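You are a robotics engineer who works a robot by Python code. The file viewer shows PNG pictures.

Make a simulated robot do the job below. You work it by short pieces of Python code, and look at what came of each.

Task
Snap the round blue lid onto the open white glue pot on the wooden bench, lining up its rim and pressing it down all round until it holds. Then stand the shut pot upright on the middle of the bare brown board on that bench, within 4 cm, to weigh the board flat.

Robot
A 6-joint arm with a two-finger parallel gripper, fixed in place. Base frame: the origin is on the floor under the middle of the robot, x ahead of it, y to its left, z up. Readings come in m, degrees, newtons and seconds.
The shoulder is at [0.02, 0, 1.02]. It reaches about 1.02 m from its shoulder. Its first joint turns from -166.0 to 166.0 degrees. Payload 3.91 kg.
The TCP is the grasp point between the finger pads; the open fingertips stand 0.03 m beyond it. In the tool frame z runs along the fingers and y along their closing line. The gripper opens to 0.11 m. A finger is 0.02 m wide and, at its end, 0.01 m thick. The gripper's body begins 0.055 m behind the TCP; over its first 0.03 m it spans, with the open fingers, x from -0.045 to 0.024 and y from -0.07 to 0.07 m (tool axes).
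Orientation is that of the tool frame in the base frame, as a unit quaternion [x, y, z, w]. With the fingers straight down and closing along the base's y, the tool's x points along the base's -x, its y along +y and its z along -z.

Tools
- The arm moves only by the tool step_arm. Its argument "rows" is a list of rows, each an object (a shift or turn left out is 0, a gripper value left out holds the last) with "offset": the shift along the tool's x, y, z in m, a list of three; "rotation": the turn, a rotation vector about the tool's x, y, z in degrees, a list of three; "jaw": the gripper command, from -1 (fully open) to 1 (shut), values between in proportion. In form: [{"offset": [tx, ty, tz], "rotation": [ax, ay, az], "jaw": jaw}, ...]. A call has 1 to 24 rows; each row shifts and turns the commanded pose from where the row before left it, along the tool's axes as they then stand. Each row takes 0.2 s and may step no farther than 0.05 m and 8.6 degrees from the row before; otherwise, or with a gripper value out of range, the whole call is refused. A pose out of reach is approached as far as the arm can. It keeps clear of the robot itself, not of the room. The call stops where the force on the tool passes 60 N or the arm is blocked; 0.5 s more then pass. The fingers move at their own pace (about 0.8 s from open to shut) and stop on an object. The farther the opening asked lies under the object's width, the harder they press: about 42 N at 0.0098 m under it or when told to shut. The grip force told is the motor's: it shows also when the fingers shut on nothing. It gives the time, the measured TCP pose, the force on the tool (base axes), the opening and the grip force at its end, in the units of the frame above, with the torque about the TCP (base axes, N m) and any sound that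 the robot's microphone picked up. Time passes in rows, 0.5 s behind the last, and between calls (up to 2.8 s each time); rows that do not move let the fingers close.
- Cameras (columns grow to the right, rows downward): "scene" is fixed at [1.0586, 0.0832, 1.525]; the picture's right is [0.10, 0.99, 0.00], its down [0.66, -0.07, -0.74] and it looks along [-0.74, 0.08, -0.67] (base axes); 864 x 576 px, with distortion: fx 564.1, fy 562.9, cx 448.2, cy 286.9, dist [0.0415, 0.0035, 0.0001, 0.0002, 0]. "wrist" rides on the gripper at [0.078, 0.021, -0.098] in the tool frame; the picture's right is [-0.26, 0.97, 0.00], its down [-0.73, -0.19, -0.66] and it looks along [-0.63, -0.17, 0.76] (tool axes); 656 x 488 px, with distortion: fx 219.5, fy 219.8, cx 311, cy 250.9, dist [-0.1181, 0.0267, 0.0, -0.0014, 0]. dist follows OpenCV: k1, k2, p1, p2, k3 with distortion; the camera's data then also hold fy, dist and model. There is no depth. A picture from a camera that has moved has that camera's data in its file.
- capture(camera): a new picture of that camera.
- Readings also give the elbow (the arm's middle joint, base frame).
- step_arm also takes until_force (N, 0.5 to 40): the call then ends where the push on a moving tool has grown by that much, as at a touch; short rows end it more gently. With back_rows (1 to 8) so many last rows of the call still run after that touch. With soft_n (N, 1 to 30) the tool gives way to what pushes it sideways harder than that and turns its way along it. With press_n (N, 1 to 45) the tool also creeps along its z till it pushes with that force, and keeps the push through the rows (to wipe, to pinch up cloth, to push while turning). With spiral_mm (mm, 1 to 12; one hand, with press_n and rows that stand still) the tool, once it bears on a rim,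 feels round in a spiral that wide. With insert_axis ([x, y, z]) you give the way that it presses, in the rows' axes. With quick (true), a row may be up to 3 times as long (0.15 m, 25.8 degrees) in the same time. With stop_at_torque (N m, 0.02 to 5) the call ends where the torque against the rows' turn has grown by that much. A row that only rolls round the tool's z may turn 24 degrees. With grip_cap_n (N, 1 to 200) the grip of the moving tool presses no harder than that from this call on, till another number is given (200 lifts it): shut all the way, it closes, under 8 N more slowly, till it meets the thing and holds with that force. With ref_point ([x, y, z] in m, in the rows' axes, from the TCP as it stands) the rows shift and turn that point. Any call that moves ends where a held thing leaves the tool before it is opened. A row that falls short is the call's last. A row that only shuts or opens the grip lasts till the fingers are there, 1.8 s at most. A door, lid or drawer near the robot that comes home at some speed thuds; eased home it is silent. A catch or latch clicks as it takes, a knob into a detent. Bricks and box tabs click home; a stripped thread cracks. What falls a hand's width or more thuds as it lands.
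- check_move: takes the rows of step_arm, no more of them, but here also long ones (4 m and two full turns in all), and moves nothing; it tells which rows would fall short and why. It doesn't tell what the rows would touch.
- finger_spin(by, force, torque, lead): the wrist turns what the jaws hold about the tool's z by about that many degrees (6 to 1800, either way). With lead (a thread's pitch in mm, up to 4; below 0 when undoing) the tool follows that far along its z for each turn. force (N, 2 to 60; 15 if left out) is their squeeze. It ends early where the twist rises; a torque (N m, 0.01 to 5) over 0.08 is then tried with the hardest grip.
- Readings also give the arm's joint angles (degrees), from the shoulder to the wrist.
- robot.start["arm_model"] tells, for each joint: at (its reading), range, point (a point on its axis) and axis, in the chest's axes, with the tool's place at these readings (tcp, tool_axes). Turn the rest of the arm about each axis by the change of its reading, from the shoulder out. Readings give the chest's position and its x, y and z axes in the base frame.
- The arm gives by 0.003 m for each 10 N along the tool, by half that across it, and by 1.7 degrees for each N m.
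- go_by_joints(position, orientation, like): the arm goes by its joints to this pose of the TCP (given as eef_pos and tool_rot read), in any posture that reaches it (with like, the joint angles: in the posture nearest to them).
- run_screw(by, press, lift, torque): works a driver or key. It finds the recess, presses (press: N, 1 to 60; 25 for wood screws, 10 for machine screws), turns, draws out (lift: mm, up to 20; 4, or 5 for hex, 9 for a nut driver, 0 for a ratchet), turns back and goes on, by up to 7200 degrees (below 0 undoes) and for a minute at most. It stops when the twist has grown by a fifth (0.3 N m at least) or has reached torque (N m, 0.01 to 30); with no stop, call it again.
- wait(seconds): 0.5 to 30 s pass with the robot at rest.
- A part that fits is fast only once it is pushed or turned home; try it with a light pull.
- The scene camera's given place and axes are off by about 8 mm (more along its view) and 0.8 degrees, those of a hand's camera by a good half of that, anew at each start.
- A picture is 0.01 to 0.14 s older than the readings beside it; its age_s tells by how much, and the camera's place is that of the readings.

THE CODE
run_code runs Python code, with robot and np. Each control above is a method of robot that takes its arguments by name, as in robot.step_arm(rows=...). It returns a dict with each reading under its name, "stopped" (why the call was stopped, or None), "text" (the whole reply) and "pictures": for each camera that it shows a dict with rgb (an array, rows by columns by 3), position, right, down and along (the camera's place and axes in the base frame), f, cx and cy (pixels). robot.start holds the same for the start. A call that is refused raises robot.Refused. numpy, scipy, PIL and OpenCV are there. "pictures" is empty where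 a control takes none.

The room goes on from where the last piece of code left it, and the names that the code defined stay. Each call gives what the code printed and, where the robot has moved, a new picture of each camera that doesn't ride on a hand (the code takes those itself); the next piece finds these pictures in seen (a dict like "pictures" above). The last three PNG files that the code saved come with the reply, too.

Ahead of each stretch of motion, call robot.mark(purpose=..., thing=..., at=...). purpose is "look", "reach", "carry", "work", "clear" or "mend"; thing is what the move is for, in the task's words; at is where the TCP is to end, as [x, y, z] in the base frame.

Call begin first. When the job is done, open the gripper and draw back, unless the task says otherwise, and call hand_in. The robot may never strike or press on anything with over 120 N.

Request:
begin()

```text
The code runs in /workdir/runs/start0.
time: 0.0
eef_pos: [0.4484, -0.0495, 1.1739]
tool_rot: [0.0, 1.0, 0.0, 0.0]
contact_force: [0.8, 0.0, 0.0]
moment: [0.0, 0.02, 0.01]
opening: 0.1099
grasp_force: 0.0
joint angles: [6.5, 8.7, 0.0, 85.6, 0.0, 85.7, -6.5]
elbow: [0.0523, -0.003, 1.4401]
chest position: [-0.0008, 0.0008, 1.0194]
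chest axes: [[1.0, 0.0, 0.0], [0.0, 1.0, 0.0], [0.0, 0.0, 1.0]]
at 0 s; pictures: scene
```

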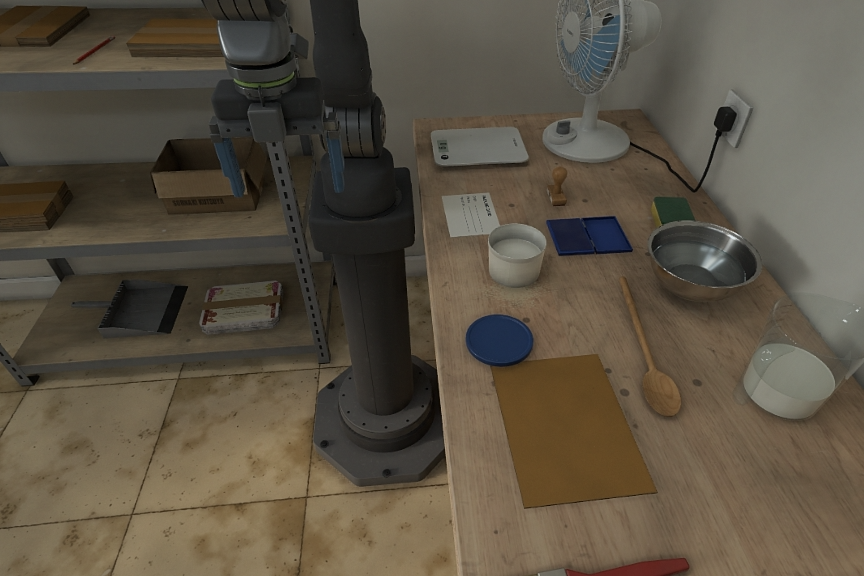

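```python
from PIL import Image
import cv2
s=robot.start
for k,v in s.items():
    if k!='pictures': print(k, v)
for k,p in s['pictures'].items():
    print(k,{a:b for a,b in p.items() if a!='rgb'})
w=robot.capture(camera='wrist')
print(w['text'])
pw=w['pictures']['wrist']
print({a:b for a,b in pw.items() if a!='rgb'})
Image.fromarray(pw['rgb']).save('w0.png')
sc=s['pictures']['scene']
Image.fromarray(sc['rgb']).crop((440,190,680,390)).resize((1200,1000),Image.BICUBIC).save('s0.png')
```

```text
stopped None
text time: 0.0
eef_pos: [0.4484, -0.0495, 1.1739]
tool_rot: [0.0, 1.0, 0.0, 0.0]
contact_force: [0.8, 0.0, 0.0]
moment: [0.0, 0.02, 0.01]
opening: 0.1099
grasp_force: 0.0
joint angles: [6.5, 8.7, 0.0, 85.6, 0.0, 85.7, -6.5]
elbow: [0.0523, -0.003, 1.4401]
chest position: [-0.0008, 0.0008, 1.0194]
chest axes: [[1.0, 0.0, 0.0], [0.0, 1.0, 0.0], [0.0, 0.0, 1.0]]
time 0.0
eef_pos [0.4484, -0.0495, 1.1739]
tool_rot [0.0, 1.0, 0.0, 0.0]
contact_force [0.8, 0.0, 0.0]
moment [0.0, 0.02, 0.01]
opening 0.1099
grasp_force 0.0
joint angles [6.5, 8.7, 0.0, 85.6, 0.0, 85.7, -6.5]
elbow [0.0523, -0.003, 1.4401]
chest position [-0.0008, 0.0008, 1.0194]
chest axes [[1.0, 0.0, 0.0], [0.0, 1.0, 0.0], [0.0, 0.0, 1.0]]
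arm_model {'at': [6.53, 8.72, 0.0, 85.61, 0.0, 85.67, -6.54], 'range': [[-164.0, 164.0], [-84.0, 118.0], [0.0, 0.0], [2.0, 152.0], [-164.0, 164.0], [-115.0, 115.0], [-172.0, 172.0]], 'point': [[0.02, 0.0, -0.17], [0.02, 0.0, 0.0], [0.039, -0.0022, 0.1245], [0.0538, -0.0039, 0.4197], [0.1784, -0.0181, 0.3801], [0.4478, -0.049, 0.3595], [0.4478, -0.049, 0.2895]], 'axis': [[0.0, 0.0, -1.0], [0.1138, 0.9935, 0.0], [0.0, 0.0, 0.0], [0.1138, 0.9935, 0.0], [0.9907, -0.1134, -0.0756], [0.1137, 0.9935, -0.0001], [0.0, -0.0001, -1.0]], 'slides': [False, False, False, False, False, False, False], 'tcp': [0.4478, -0.049, 0.1545], 'tool_axes': [[-1.0, -0.0001, 0.0], [-0.0001, 1.0, -0.0001], [0.0, -0.0001, -1.0]]}
scene {'position': array([1.0586, 0.0832, 1.525 ]), 'right': array([0.1012, 0.9949, 0.    ]), 'down': array([ 0.6643, -0.0676, -0.7444]), 'along': array([-0.7405,  0.0754, -0.6678]), 'f': 564.1, 'cx': 448.2, 'cy': 286.9, 'fy': 562.9, 'dist': array([0.0415, 0.0035, 0.0001, 0.0002, 0.    ]), 'model': 'radial', 'age_s': 0.045}
wrist {'position': array([ 0.3701, -0.0273,  1.271 ]), 'right': array([ 2.579e-01,  9.661e-01, -7.000e-04]), 'down': array([ 0.7303, -0.1945,  0.6548]), 'along': array([ 0.6325, -0.1694, -0.7558]), 'f': 219.5, 'cx': 311.0, 'cy': 250.9, 'fy': 219.8, 'dist': array([-0.1181,  0.0267,  0.    , -0.0014,  0.    ]), 'model': 'radial', 'age_s': 0.041}
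taken
{'position': array([ 0.3701, -0.0273,  1.271 ]), 'right': array([ 2.579e-01,  9.661e-01, -7.000e-04]), 'down': array([ 0.7303, -0.1945,  0.6548]), 'along': array([ 0.6325, -0.1694, -0.7558]), 'f': 219.5, 'cx': 311.0, 'cy': 250.9, 'fy': 219.8, 'dist': array([-0.1181,  0.0267,  0.    , -0.0014,  0.    ]), 'model': 'radial', 'age_s': 0.041}
at 0 s; pictures: w0.png, s0.png
```

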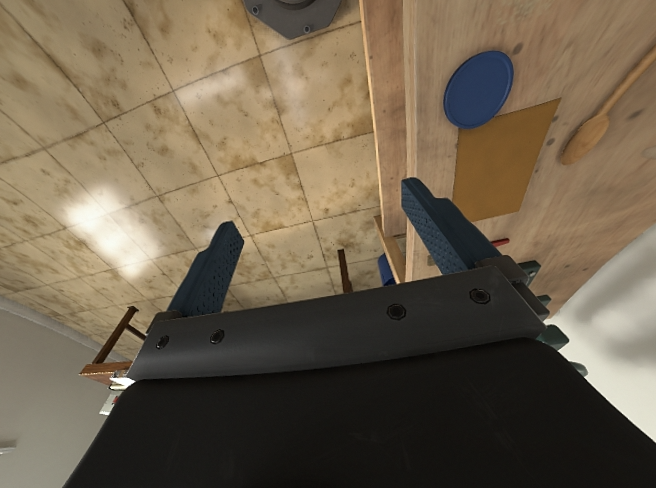

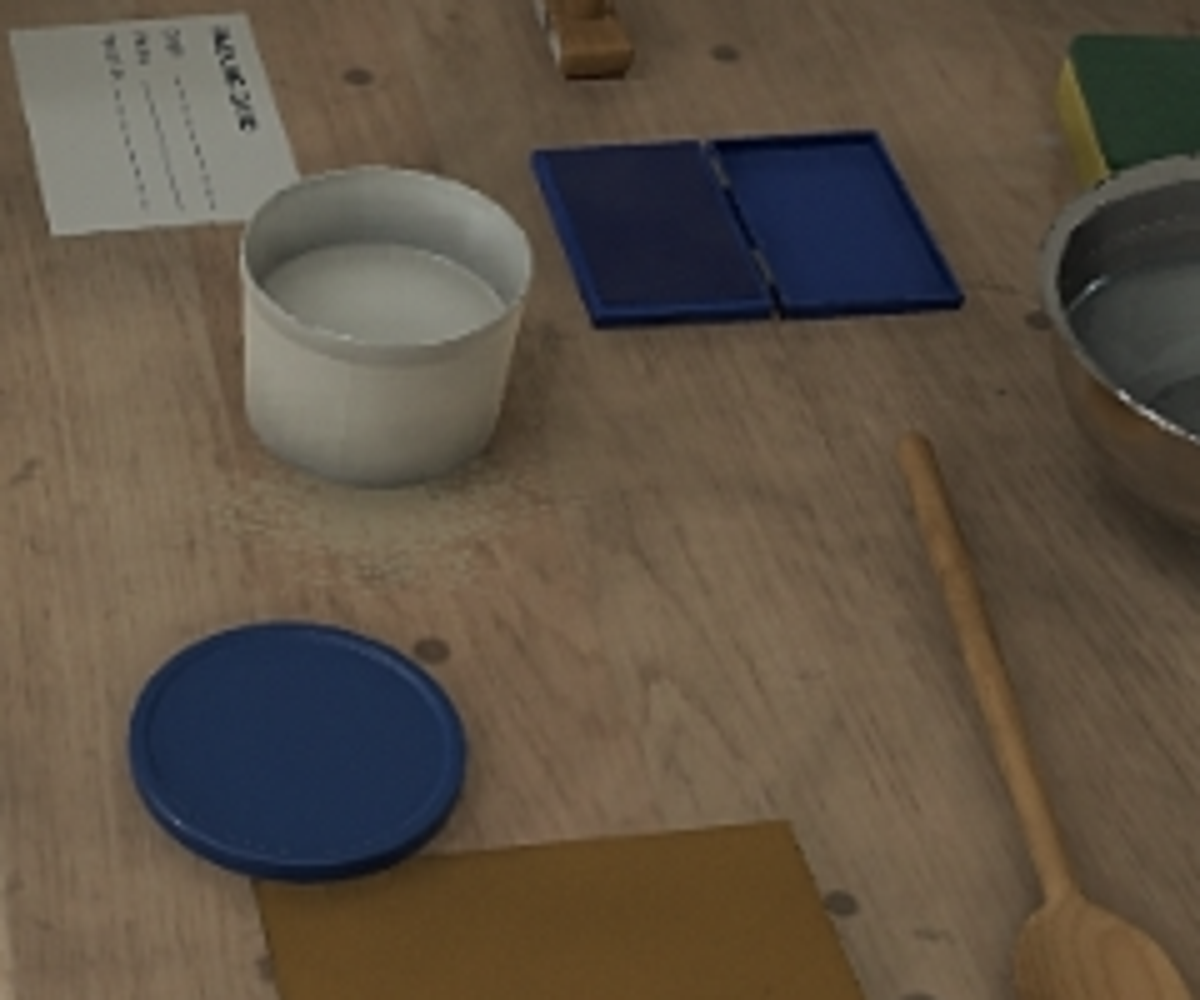

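```python
from scipy.spatial.transform import Rotation as R
from scipy.optimize import least_squares
def Kof(p): return np.array([[p['f'],0,p['cx']],[0,p['fy'],p['cy']],[0,0,1.]])
def Rof(p):
    M=np.array([p['right'],p['down'],p['along']]).T
    u,_,vt=np.linalg.svd(M); return u@vt
def rays(p,uv):
    uv=np.array(uv,float).reshape(-1,1,2)
    n=cv2.undistortPointsIter(uv,Kof(p),np.array(p['dist'],float),None,None,(cv2.TERM_CRITERIA_COUNT|cv2.TERM_CRITERIA_EPS,100,1e-10)).reshape(-1,2)
    d=np.c_[n,np.ones(len(n))]@Rof(p).T
    return d/np.linalg.norm(d,axis=1)[:,None]
def onz(p,uv,z):
    d=rays(p,uv); o=np.array(p['position']); return o+d*((z-o[2])/d[:,2])[:,None]
def proj(p,X):
    X=np.array(X,float).reshape(-1,3); Xc=(X-p['position'])@Rof(p)
    return cv2.projectPoints(Xc,np.zeros(3),np.zeros(3),Kof(p),np.array(p['dist'],float))[0].reshape(-1,2)
def tri(obs):
    A=np.zeros((3,3));b=np.zeros(3);L=[]
    for p,uv in obs:
        d=rays(p,uv)[0];P=np.eye(3)-np.outer(d,d);A+=P;b+=P@p['position'];L.append((P,p['position']))
    X=np.linalg.solve(A,b); return X,[float(np.linalg.norm(P@(X-o))) for P,o in L]
def crop(p,box,name,k=6,pts=None,gain=1.0):
    im=Image.fromarray(np.clip(p['rgb'].astype(float)*gain,0,255).astype(np.uint8)).crop(box); im=im.resize((im.width*k,im.height*k),Image.BICUBIC)
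    a=np.array(im)
    if pts is not None:
        for u,v in pts: cv2.circle(a,(int(round((u-box[0]+.5)*k-.5)),int(round((v-box[1]+.5)*k-.5))),1,(255,0,0),-1)
    Image.fromarray(a).save(name)
crop(pw,(430,35,630,235),'a.png',5)
crop(sc,(455,300,695,520),'b.png',5)
for a,b in [((598,354),(559,98)),((657,492),(519,211)),((499.5,338.5),(480,89)),((526,320),(518,48.5)),((607.7,370.7),(554,126))]:
    print(tri([(sc,a),(pw,b)]))
```

```text
(array([0.49478313, 0.37735465, 0.85454486]), [0.0010857323790111253, 0.0010857323790111728])
(array([0.72386234, 0.38472018, 0.85533587]), [0.004447229780743999, 0.004447229780743798])
(array([0.44943995, 0.23172307, 0.86025171]), [0.004738473168946985, 0.004738473168946929])
(array([0.41026158, 0.28148241, 0.85638939]), [0.0025649945296380926, 0.002564994529638202])
(array([0.53602099, 0.37873859, 0.86494253]), [0.002555779558479237, 0.0025557795584795046])
at 0 s; pictures: a.png, b.png
```

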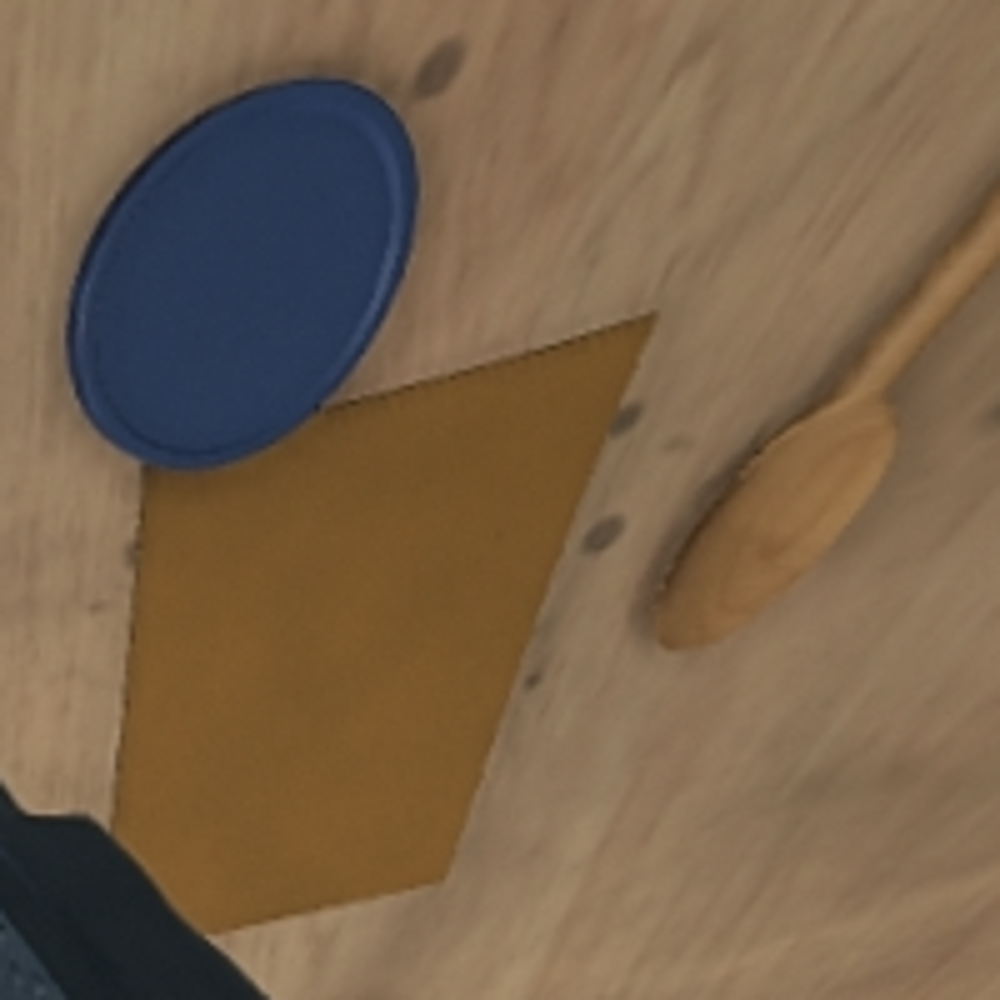

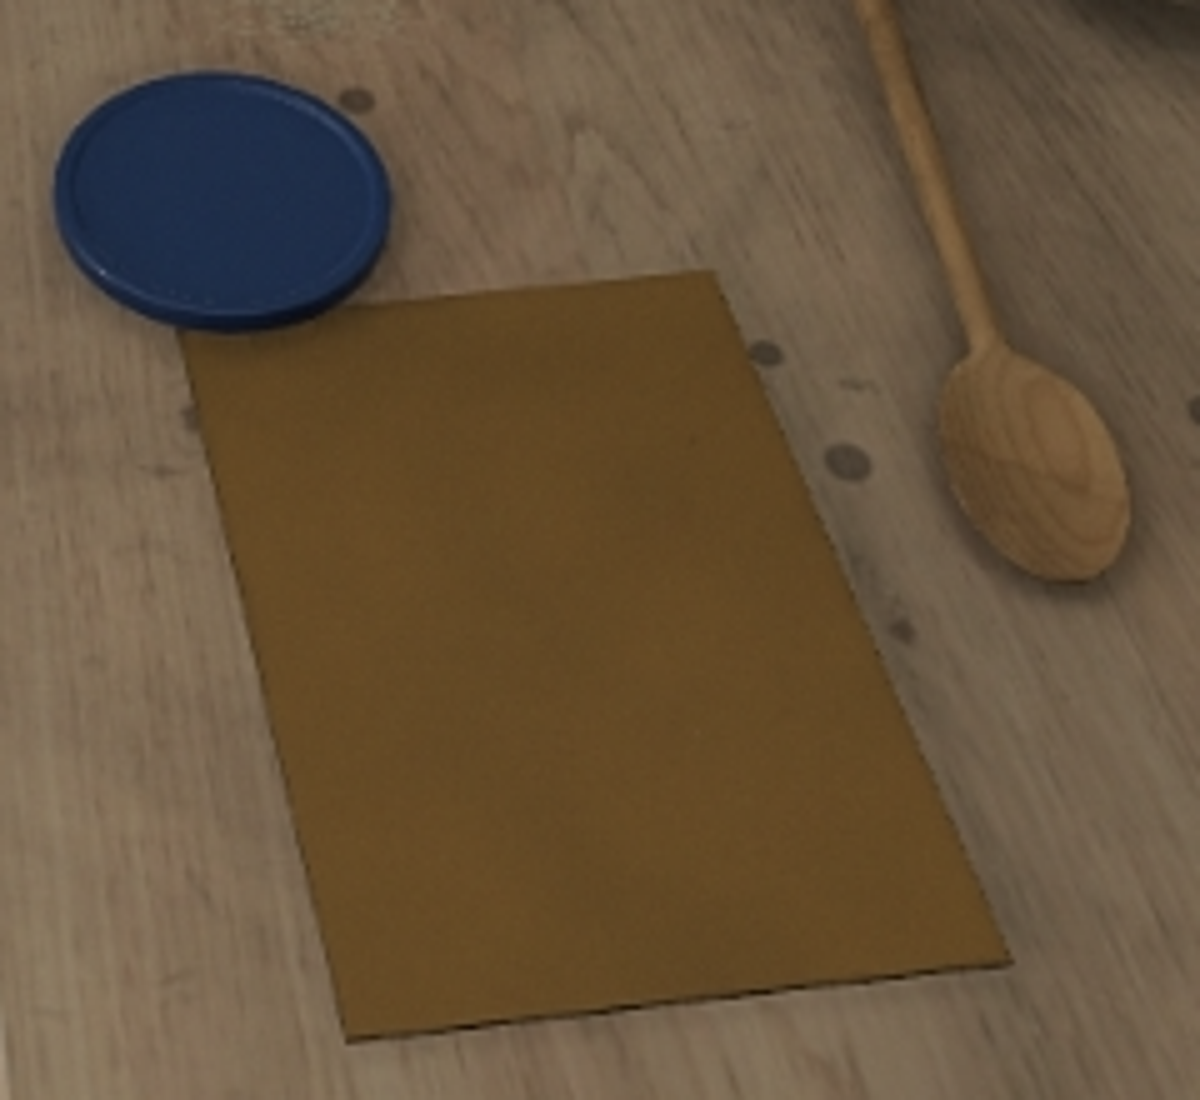

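```python
def A(u,v): return (430+(u+.5)/5-.5,35+(v+.5)/5-.5)
def B(u,v): return (455+(u+.5)/5-.5,300+(v+.5)/5-.5)
def S0(u,v): return (440+(u+.5)/5-.5,190+(v+.5)/5-.5)
pairs=[(B(713,269),A(658,313)),(B(1012,960),A(443,881)),(B(356,100),A(440,68)),(B(765,353),A(624,418)),(B(848,462),A(603,535)),(B(903,630),A(532,681)),(B(855,384),A(679,443))]
for a,b in pairs: print(tri([(sc,a),(pw,b)]))
for z in (0.85,0.86):
    print('board',onz(sc,[B(713,269),B(1012,960),B(346,1039),B(178,330)],z).round(4))
    print('lid',onz(sc,[B(54,195),B(391,200),B(213,70),B(230,318)],z+.008).round(4))
    print('lidw',onz(pw,[A(320,80),A(417,180),A(185,469),A(72,330)],z+.008).round(4))
    print('pot bottom',onz(sc,[S0(375,487)],z).round(4))
    for h in (.05,.06,.07,.08):
        print(h,onz(sc,[S0(241,255),S0(533,262),S0(378,168),S0(392,346)],z+h).round(4).tolist())
crop(sc,(475,212,560,297),'a.png',12,gain=1.4)
crop(sc,(457,300,542,385),'b.png',12,gain=2)
```

```text
(array([0.49413207, 0.37676237, 0.85656076]), [0.002265527721827212, 0.002265527721827173])
(array([0.72350422, 0.38434702, 0.85456847]), [0.0035433988439048736, 0.0035433988439048263])
(array([0.40965792, 0.2810405 , 0.8564917 ]), [0.0022709123189340154, 0.002270912318934047])
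(array([0.52654862, 0.38372672, 0.85425686]), [0.0026468460994253954, 0.0026468460994251816])
(array([0.5687537 , 0.39528751, 0.85410554]), [0.0028753330936038086, 0.002875333093603834])
(array([0.62620567, 0.39134268, 0.85368558]), [0.003021389277767577, 0.0030213892777676086])
(array([0.54061988, 0.40708531, 0.85426513]), [0.0029130180516697248, 0.002913018051669806])
board [[0.4905 0.3774 0.85  ]
 [0.7233 0.3828 0.85  ]
 [0.7281 0.2111 0.85  ]
 [0.4986 0.2056 0.85  ]]
lid [[0.4456 0.1733 0.858 ]
 [0.4586 0.2804 0.858 ]
 [0.3943 0.2336 0.858 ]
 [0.5021 0.2208 0.858 ]]
lidw [[0.4026 0.2485 0.858 ]
 [0.435  0.2857 0.858 ]
 [0.5076 0.2246 0.858 ]
 [0.454  0.1793 0.858 ]]
pot bottom [[0.3223 0.2776 0.85  ]]
0.05 [[0.2466, 0.2385, 0.9], [0.2616, 0.3434, 0.9], [0.198, 0.2985, 0.9], [0.3042, 0.2831, 0.9]]
0.06 [[0.2596, 0.236, 0.91], [0.2744, 0.3392, 0.91], [0.2118, 0.295, 0.91], [0.3163, 0.2799, 0.91]]
0.07 [[0.2726, 0.2335, 0.92], [0.2871, 0.3351, 0.92], [0.2255, 0.2916, 0.92], [0.3284, 0.2767, 0.92]]
0.08 [[0.2856, 0.231, 0.93], [0.2999, 0.3309, 0.93], [0.2393, 0.2881, 0.93], [0.3404, 0.2735, 0.93]]
board [[0.499  0.373  0.86  ]
 [0.7283 0.3783 0.86  ]
 [0.733  0.2092 0.86  ]
 [0.5069 0.2038 0.86  ]]
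lid [[0.4548 0.172  0.868 ]
 [0.4676 0.2775 0.868 ]
 [0.4042 0.2314 0.868 ]
 [0.5105 0.2187 0.868 ]]
lidw [[0.4018 0.2418 0.868 ]
 [0.4335 0.2782 0.868 ]
 [0.5043 0.2185 0.868 ]
 [0.4519 0.1743 0.868 ]]
pot bottom [[0.3332 0.2747 0.86  ]]
0.05 [[0.2596, 0.236, 0.91], [0.2744, 0.3392, 0.91], [0.2118, 0.295, 0.91], [0.3163, 0.2799, 0.91]]
0.06 [[0.2726, 0.2335, 0.92], [0.2871, 0.3351, 0.92], [0.2255, 0.2916, 0.92], [0.3284, 0.2767, 0.92]]
0.07 [[0.2856, 0.231, 0.93], [0.2999, 0.3309, 0.93], [0.2393, 0.2881, 0.93], [0.3404, 0.2735, 0.93]]
0.08 [[0.2986, 0.2286, 0.94], [0.3126, 0.3267, 0.94], [0.2531, 0.2847, 0.94], [0.3525, 0.2703, 0.94]]
at 0 s; pictures: a.png, b.png
```

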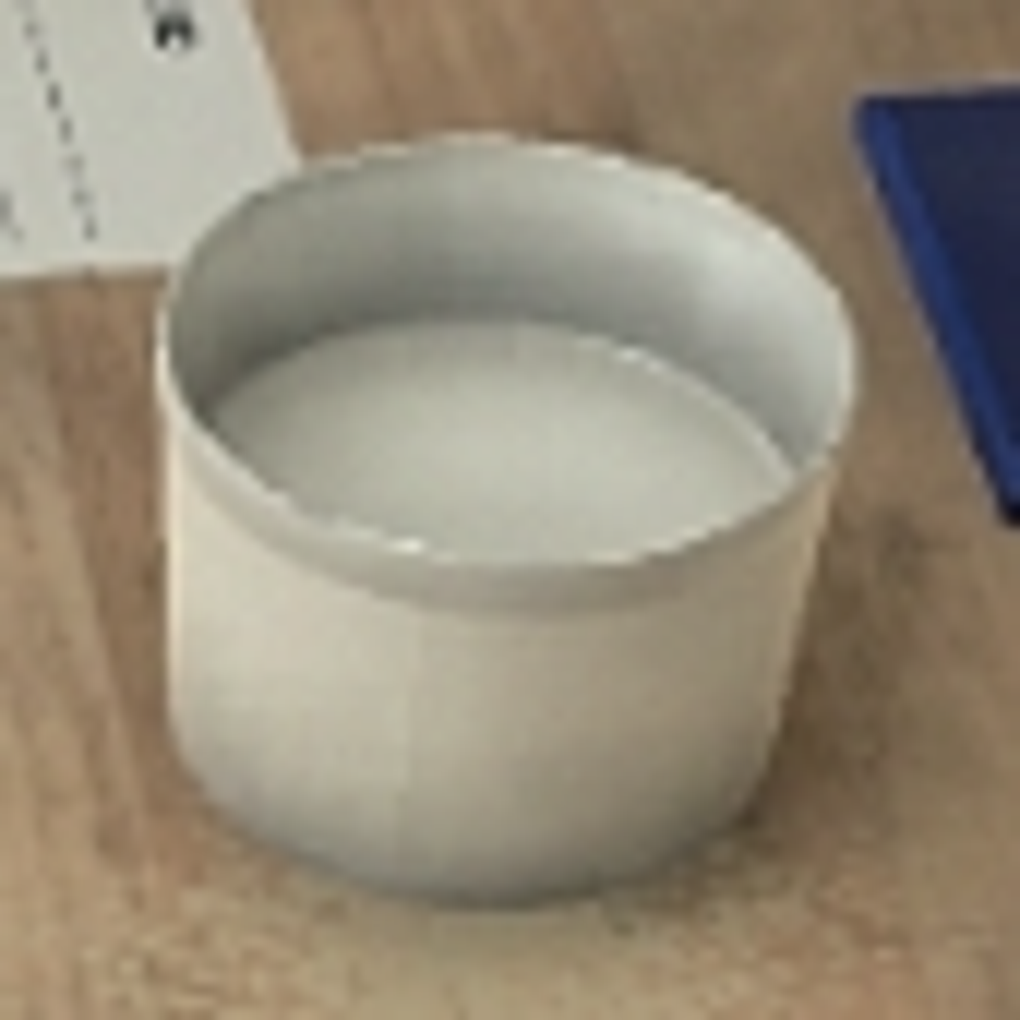

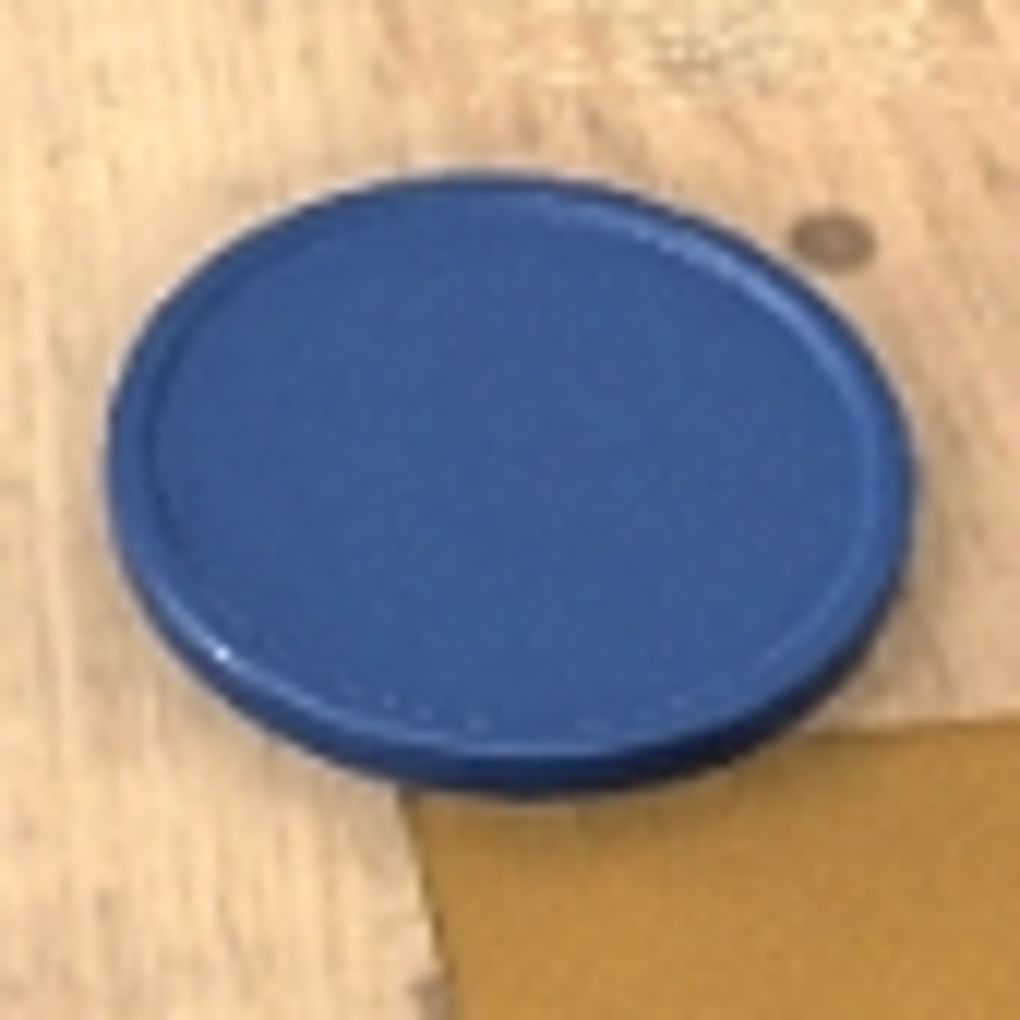

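```python
def toolpts(r,P):
    return np.array(r['eef_pos'])+R.from_quat(r['tool_rot']).apply(np.array(P,float))
F=[[x,y,z] for x in(-.01,.01) for y in(-.055,.055,-.065,.065) for z in (.03,0,-.03)]
crop(pw,(150,205,270,325),'a.png',8,proj(pw,toolpts(s,F)),gain=2)
crop(pw,(385,165,505,285),'b.png',8,proj(pw,toolpts(s,F)),gain=2)
crop(sc,(195,95,365,215),'c.png',7,proj(sc,toolpts(s,F)),gain=2)
```

```text
at 0 s; pictures: a.png, b.png, c.png
```

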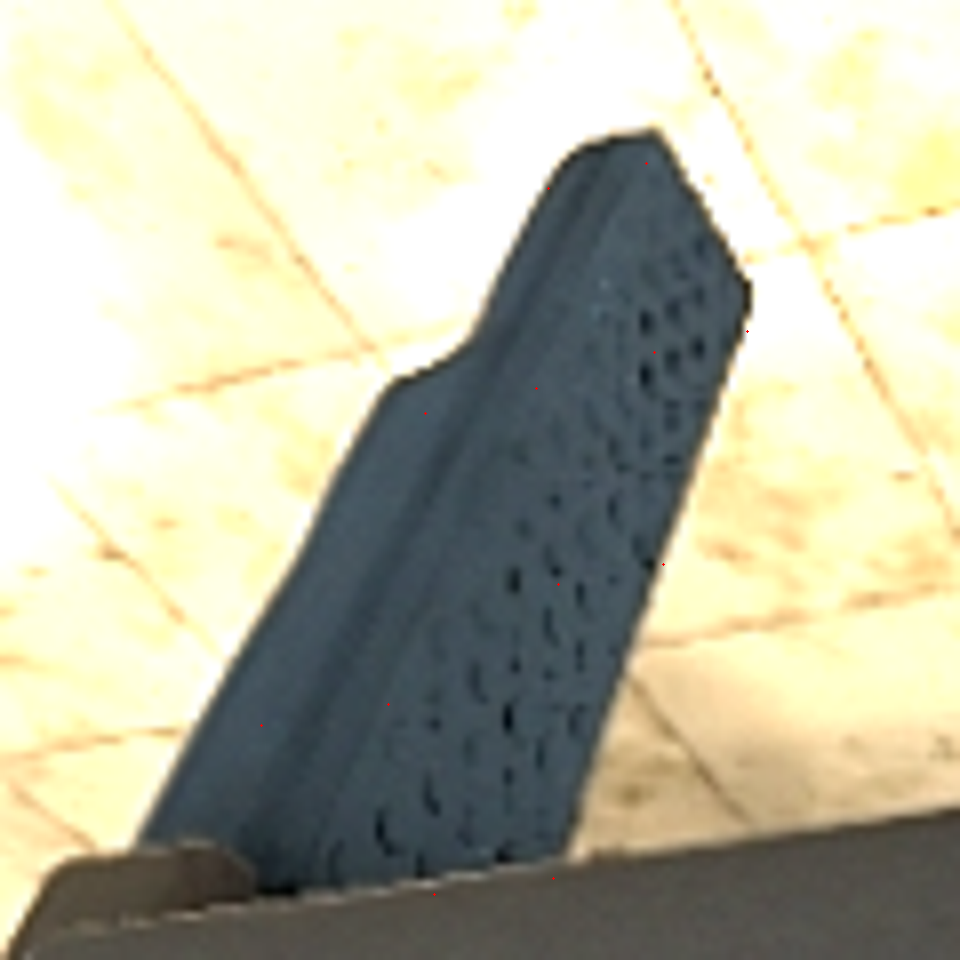

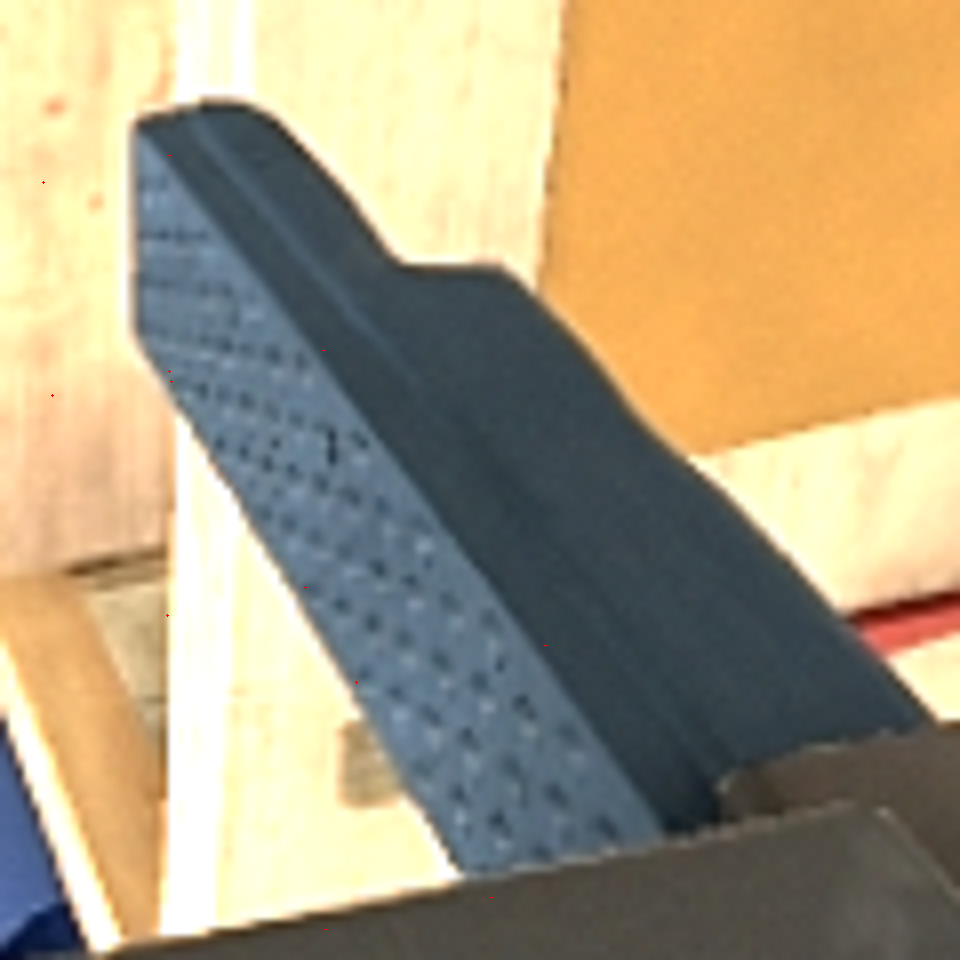

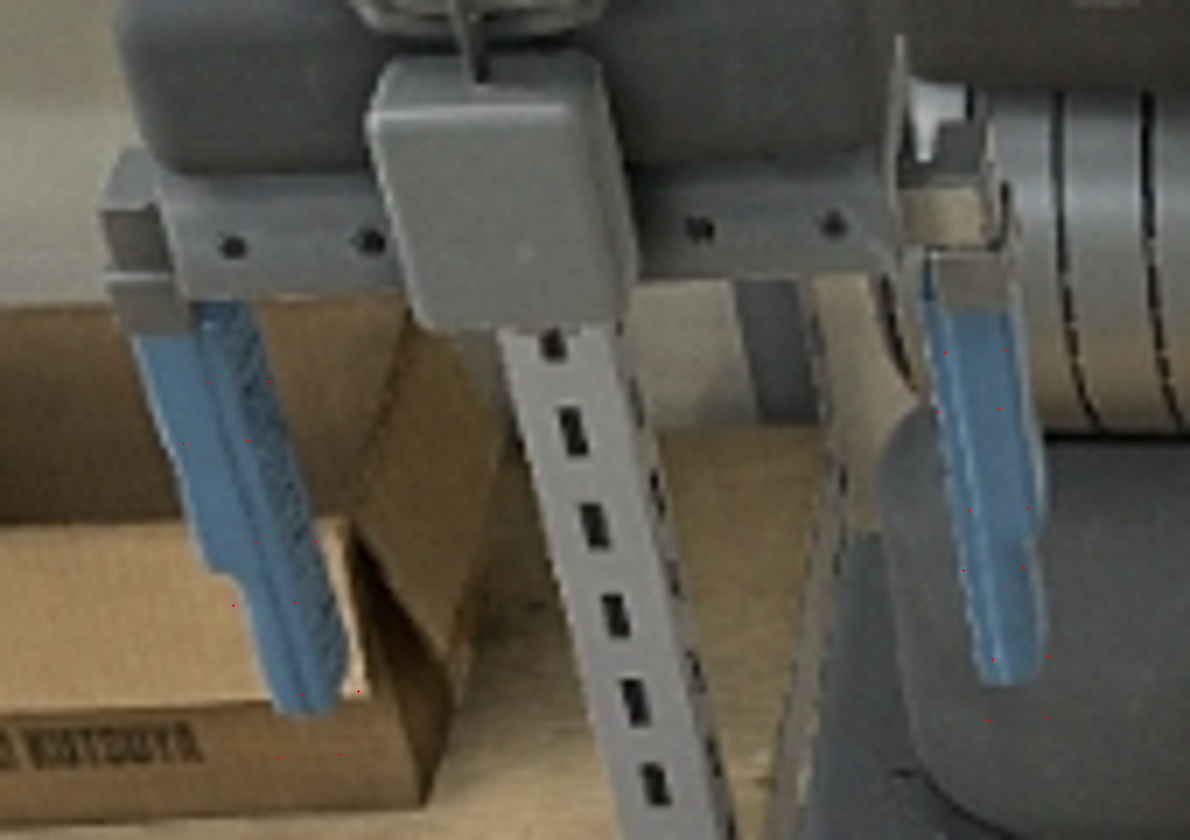

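```python
cur=s
def show(r):
    print(r['text'])
def mkrows(p0,R0,pts,R1=None,jaw=None,speed=0.18,nmin=3,jaw_from=0):
    """smooth rows along a polyline/spline through pts"""
    P=np.array([p0]+[np.array(p,float) for p in pts])
    if len(P)>2:
        # round the corners (Chaikin)
        for _ in range(3):
            Q=[P[0]]
            for i in range(len(P)-1):
                if i>0: Q.append(.75*P[i]+.25*P[i+1])
                if i<len(P)-2: Q.append(.25*P[i]+.75*P[i+1])
            Q.append(P[-1]);P=np.array(Q)
    sl=np.r_[0,np.cumsum(np.linalg.norm(np.diff(P,axis=0),axis=1))];L=sl[-1]
    if R1 is None:R1=R0
    rv=(R0.inv()*R1).as_rotvec()
    n=int(max(nmin,np.ceil(1.5*L/(speed*.2)),np.ceil(1.5*np.degrees(np.linalg.norm(rv))/8)))
    n=min(n,24)
    t=np.linspace(0,1,n+1);u=3*t**2-2*t**3
    X=np.c_[[np.interp(u*L,sl,P[:,k]) for k in range(3)]].T
    rows=[]
    for i in range(n):
        Ri=R0*R.from_rotvec(rv*u[i])
        row={'offset':Ri.inv().apply(X[i+1]-X[i]).tolist(),'rotation':np.degrees(rv*(u[i+1]-u[i])).tolist()}
        if jaw is not None and i>=jaw_from: row['jaw']=float(jaw)
        rows.append(row)
    return rows
RD=R.from_quat([0,1,0,0])
def go(pts,R1=None,jaw=None,speed=0.18,nmin=3,jaw_from=0,**kw):
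    global cur
    rows=mkrows(np.array(cur['eef_pos']),R.from_quat(cur['tool_rot']),pts,R1,jaw,speed,nmin,jaw_from)
    cur=robot.step_arm(rows=rows,**kw);show(cur);return cur
views=[(s,pw,sc)]
def snap():
    a=robot.capture(camera='wrist')['pictures']['wrist'];b=robot.capture(camera='scene')['pictures']['scene']
    views.append((cur,a,b));return a,b
tgt=[0.455,0.226,0.965]
print(robot.check_move(rows=mkrows(np.array(cur['eef_pos']),RD,[[0.455,0.20,1.06],tgt],speed=.22))['text'])
robot.mark(purpose='reach',thing='round blue lid',at=tgt)
go([[0.455,0.20,1.06],tgt],jaw=-1,speed=.22)
w1,s1=snap()
print({a:b for a,b in w1.items() if a!='rgb'})
crop(w1,(0,0,656,488),'a.png',2)
```

```text
every row is in reach
time: 3.0
eef_pos: [0.4554, 0.228, 0.9645]
tool_rot: [0.0, 1.0, 0.0, 0.0]
contact_force: [0.1, 0.4, 0.3]
moment: [0.0, 0.04, -0.01]
opening: 0.1099
grasp_force: 0.1
joint angles: [-27.6, 27.6, 0.0, 94.3, 0.0, 58.2, 27.6]
elbow: [0.1681, 0.0778, 1.4066]
joints allow a turn about the tool's z of: [140.0, -200.0]
chest position: [-0.0008, 0.0008, 1.0194]
chest axes: [[1.0, 0.0, 0.0], [0.0, 1.0, 0.0], [0.0, 0.0, 1.0]]
{'position': array([0.379 , 0.2486, 1.061 ]), 'right': array([ 0.2579,  0.9661, -0.0015]), 'down': array([ 0.7296, -0.1938,  0.6558]), 'along': array([ 0.6333, -0.1702, -0.7549]), 'f': 219.5, 'cx': 311.0, 'cy': 250.9, 'fy': 219.8, 'dist': array([-0.1181,  0.0267,  0.    , -0.0014,  0.    ]), 'model': 'radial', 'age_s': 0.029}
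at 3 s; pictures: scene, a.png
```

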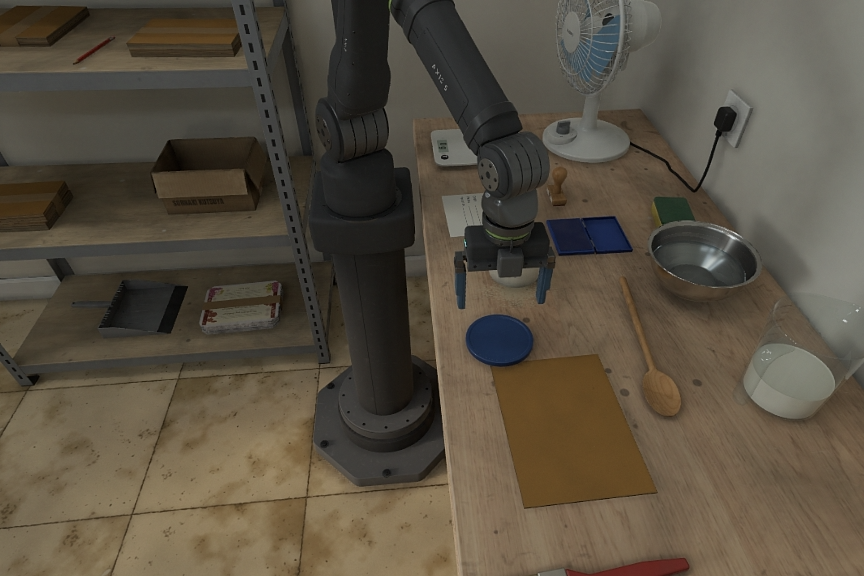

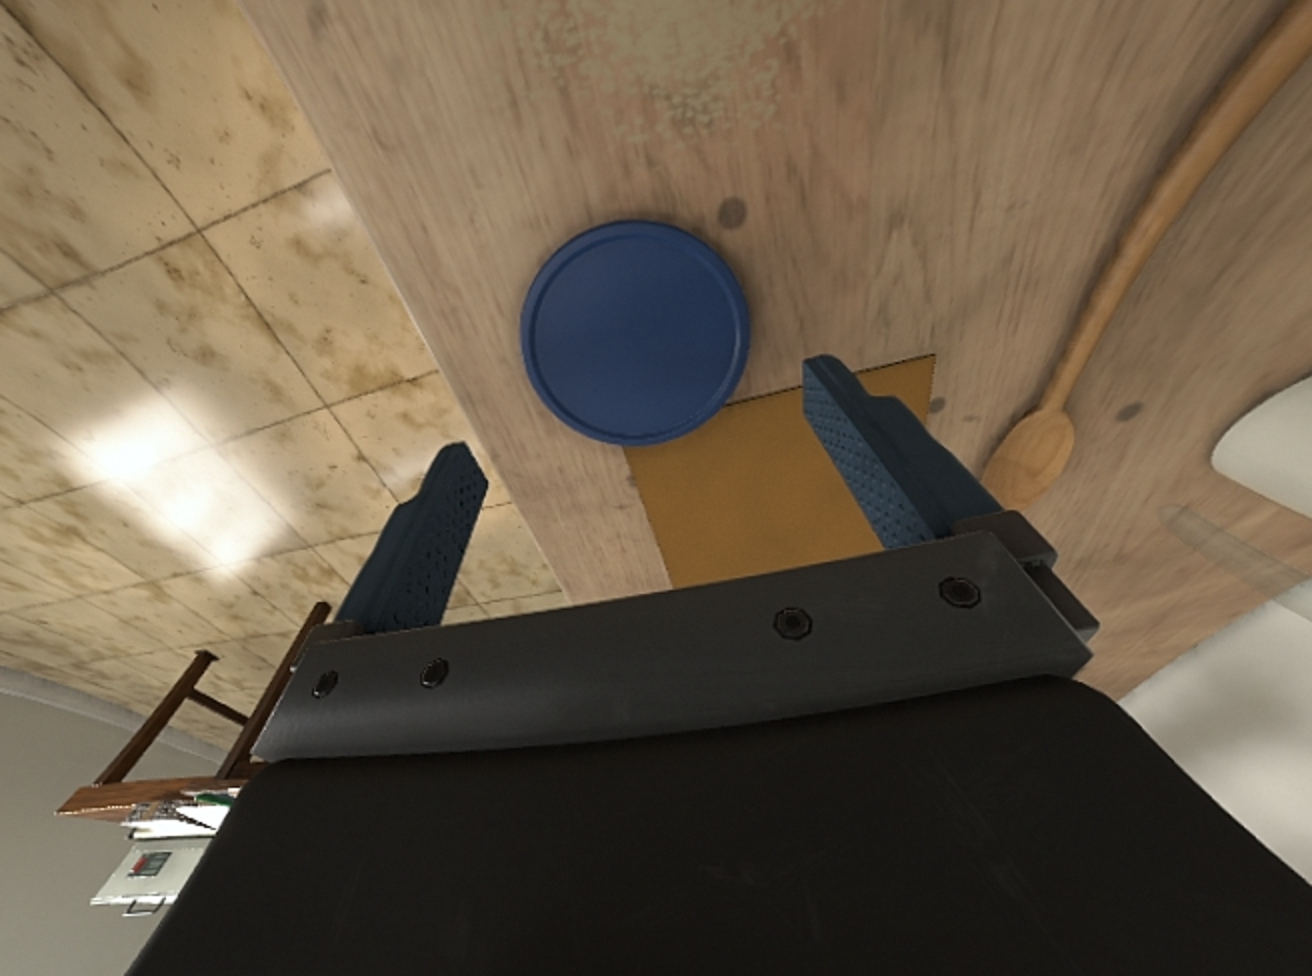

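```python
crop(s1,(445,255,565,375),'a.png',9,proj(s1,toolpts(cur,F)),gain=1.8)
crop(w1,(215,90,485,270),'b.png',5,gain=1.5)
crop(w1,(440,160,600,260),'c.png',6,gain=1.5)
for i in range(3):
    print(robot.capture(camera='wrist')['pictures']['wrist']['position'])
```

```text
[0.379  0.2486 1.061 ]
[0.379  0.2486 1.061 ]
[0.379  0.2486 1.061 ]
at 3 s; pictures: a.png, b.png, c.png
```

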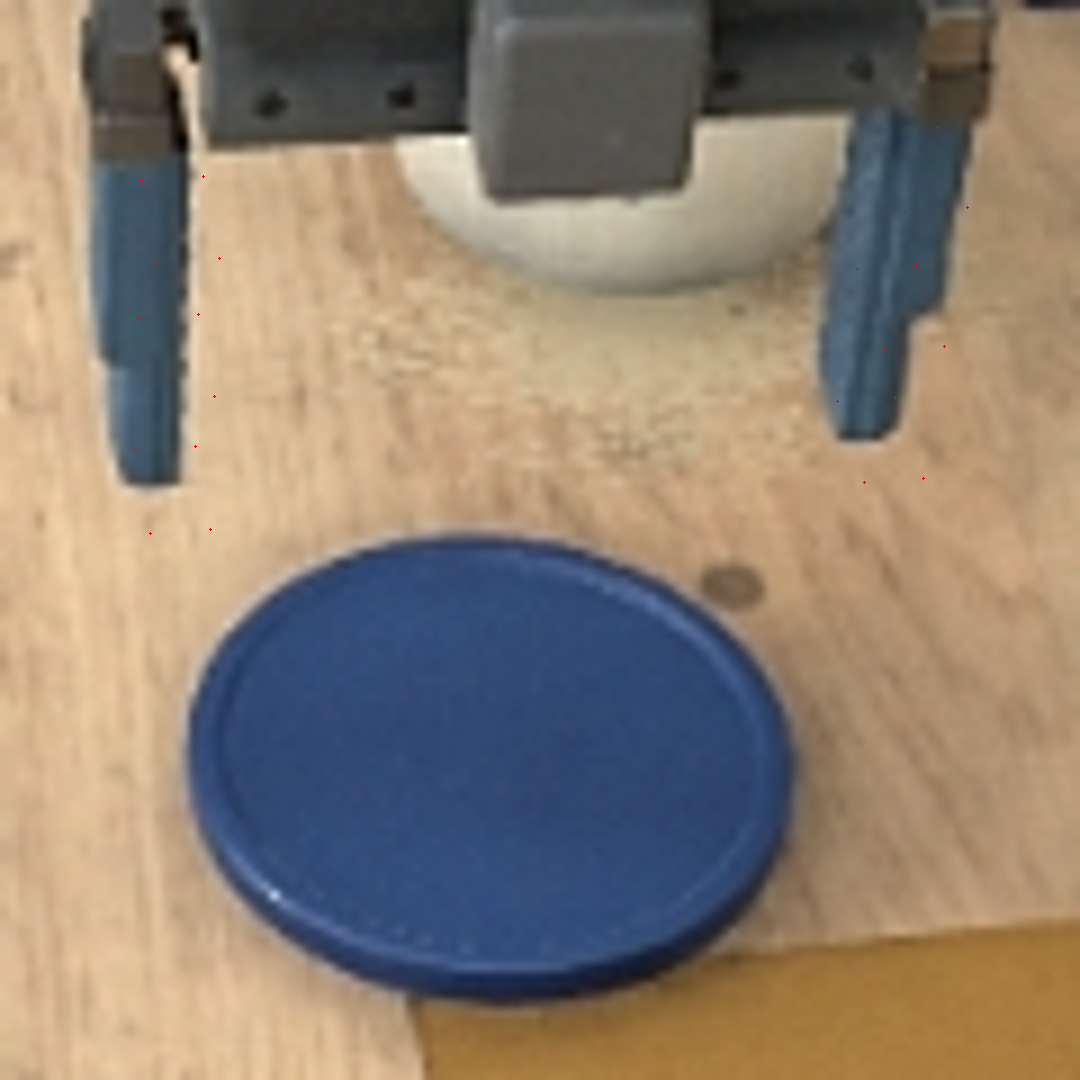

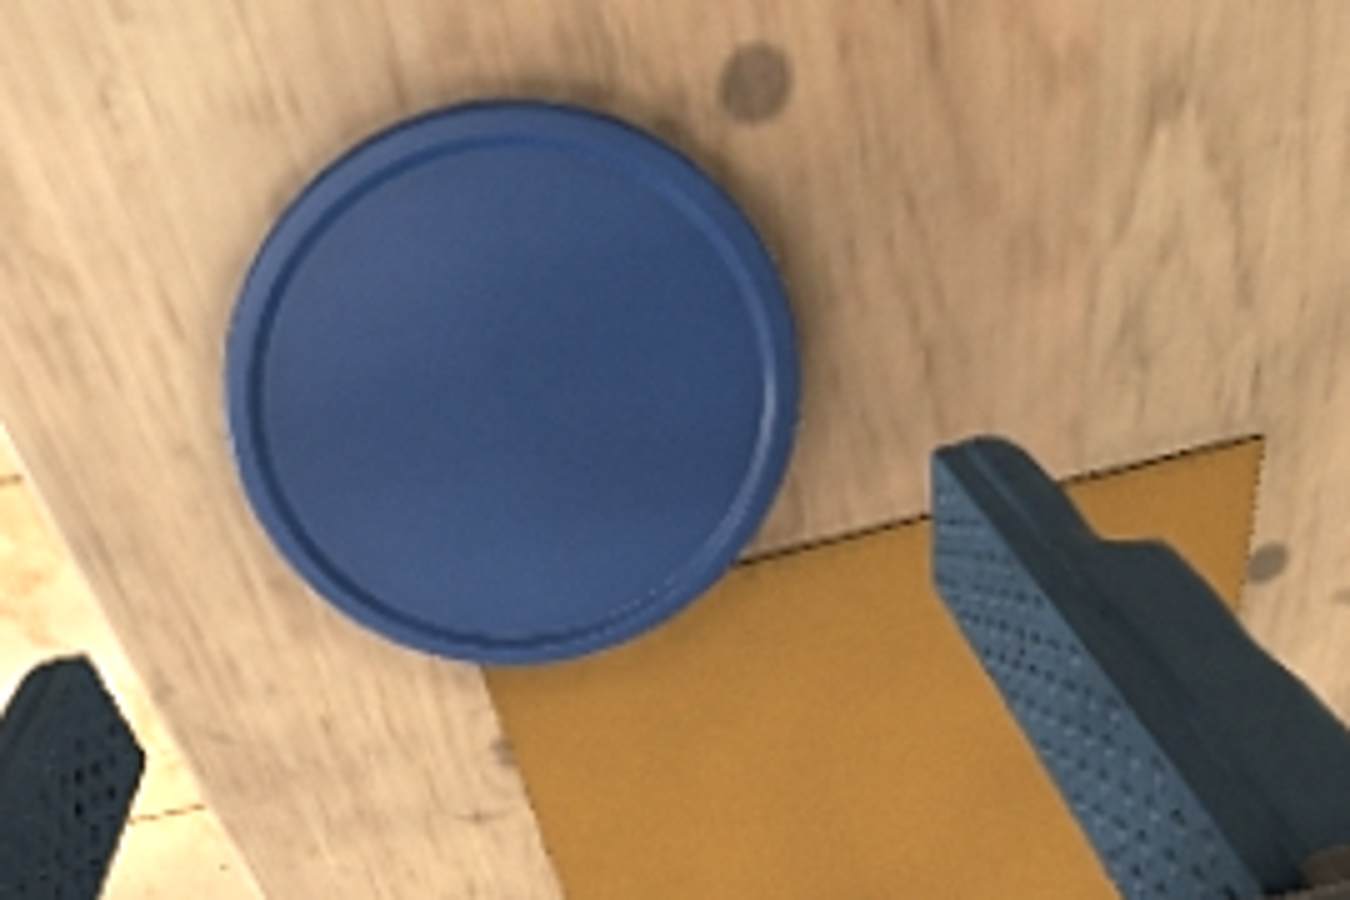

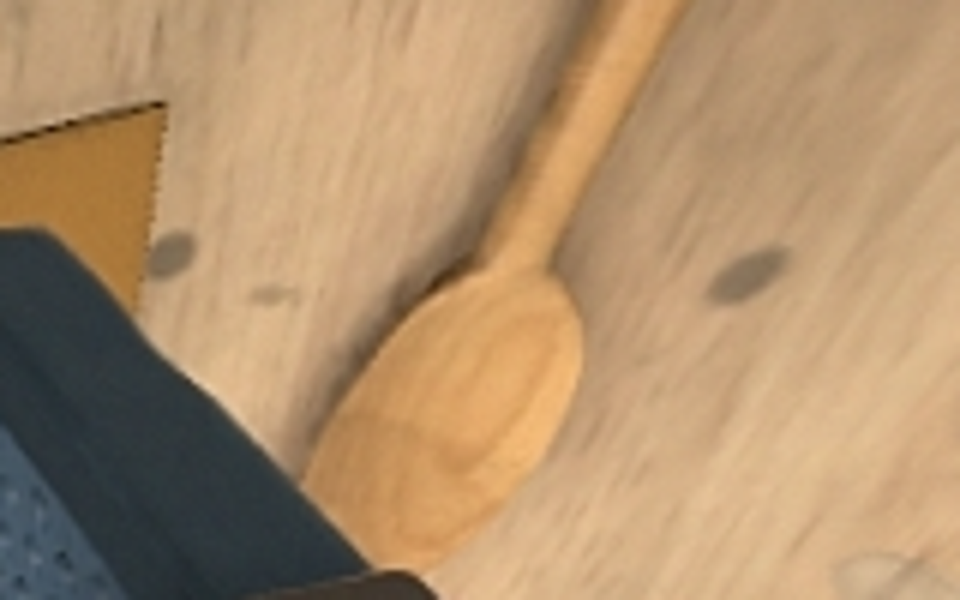

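```python
from scipy.ndimage import map_coordinates, gaussian_filter
def C(box,k,u,v): return (box[0]+(u+.5)/k-.5,box[1]+(v+.5)/k-.5)
def lid_edge(p,c,rmax,angs=None,rmin=5):
    im=p['rgb'].astype(float); Rr=im[...,0]; bl=(im[...,2]-im[...,0])/(im.sum(2)+10)
    out=[]
    for a in (np.arange(0,360,6) if angs is None else angs):
        d=np.array([np.cos(np.radians(a)),np.sin(np.radians(a))]); t=np.arange(rmin,rmax,.1)
        xy=np.array(c)+t[:,None]*d
        b=map_coordinates(bl,[xy[:,1],xy[:,0]],order=1)
        i=np.argmax(b<0.02)
        if i==0: continue
        g=map_coordinates(im@[.299,.587,.114],[xy[:,1],xy[:,0]],order=3)
        rr=map_coordinates(Rr,[xy[:,1],xy[:,0]],order=3)
        gr=np.gradient(gaussian_filter(rr,4)); lo=max(0,i-20);j=lo+np.argmax(gr[lo:i+20])
        out.append(xy[j])
    return np.array(out)
e_s=lid_edge(sc,(499.5,340),45);e_w0=lid_edge(pw,(479,89),55);e_w1=lid_edge(w1,(317,166),70)
crop(w1,(245,95,395,245),'a.png',7,e_w1,gain=1.5)
def ortho(p,z,x0=.28,x1=.78,y0=.12,y1=.62,res=.001):
    xs=np.arange(x0,x1,res);ys=np.arange(y0,y1,res);X,Y=np.meshgrid(xs,ys,indexing='ij')
    uv=proj(p,np.c_[X.ravel(),Y.ravel(),np.full(X.size,z)]).reshape(X.shape+(2,)).astype(np.float32)
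    return cv2.remap(p['rgb'],uv[...,0],uv[...,1],cv2.INTER_CUBIC),uv
O=[ortho(p,.855)[0] for p in (sc,pw,w1)]
Image.fromarray(np.clip(np.hstack(O)*1.5,0,255).astype(np.uint8)).save('b.png')
```

```text
at 3 s; pictures: a.png, b.png
```

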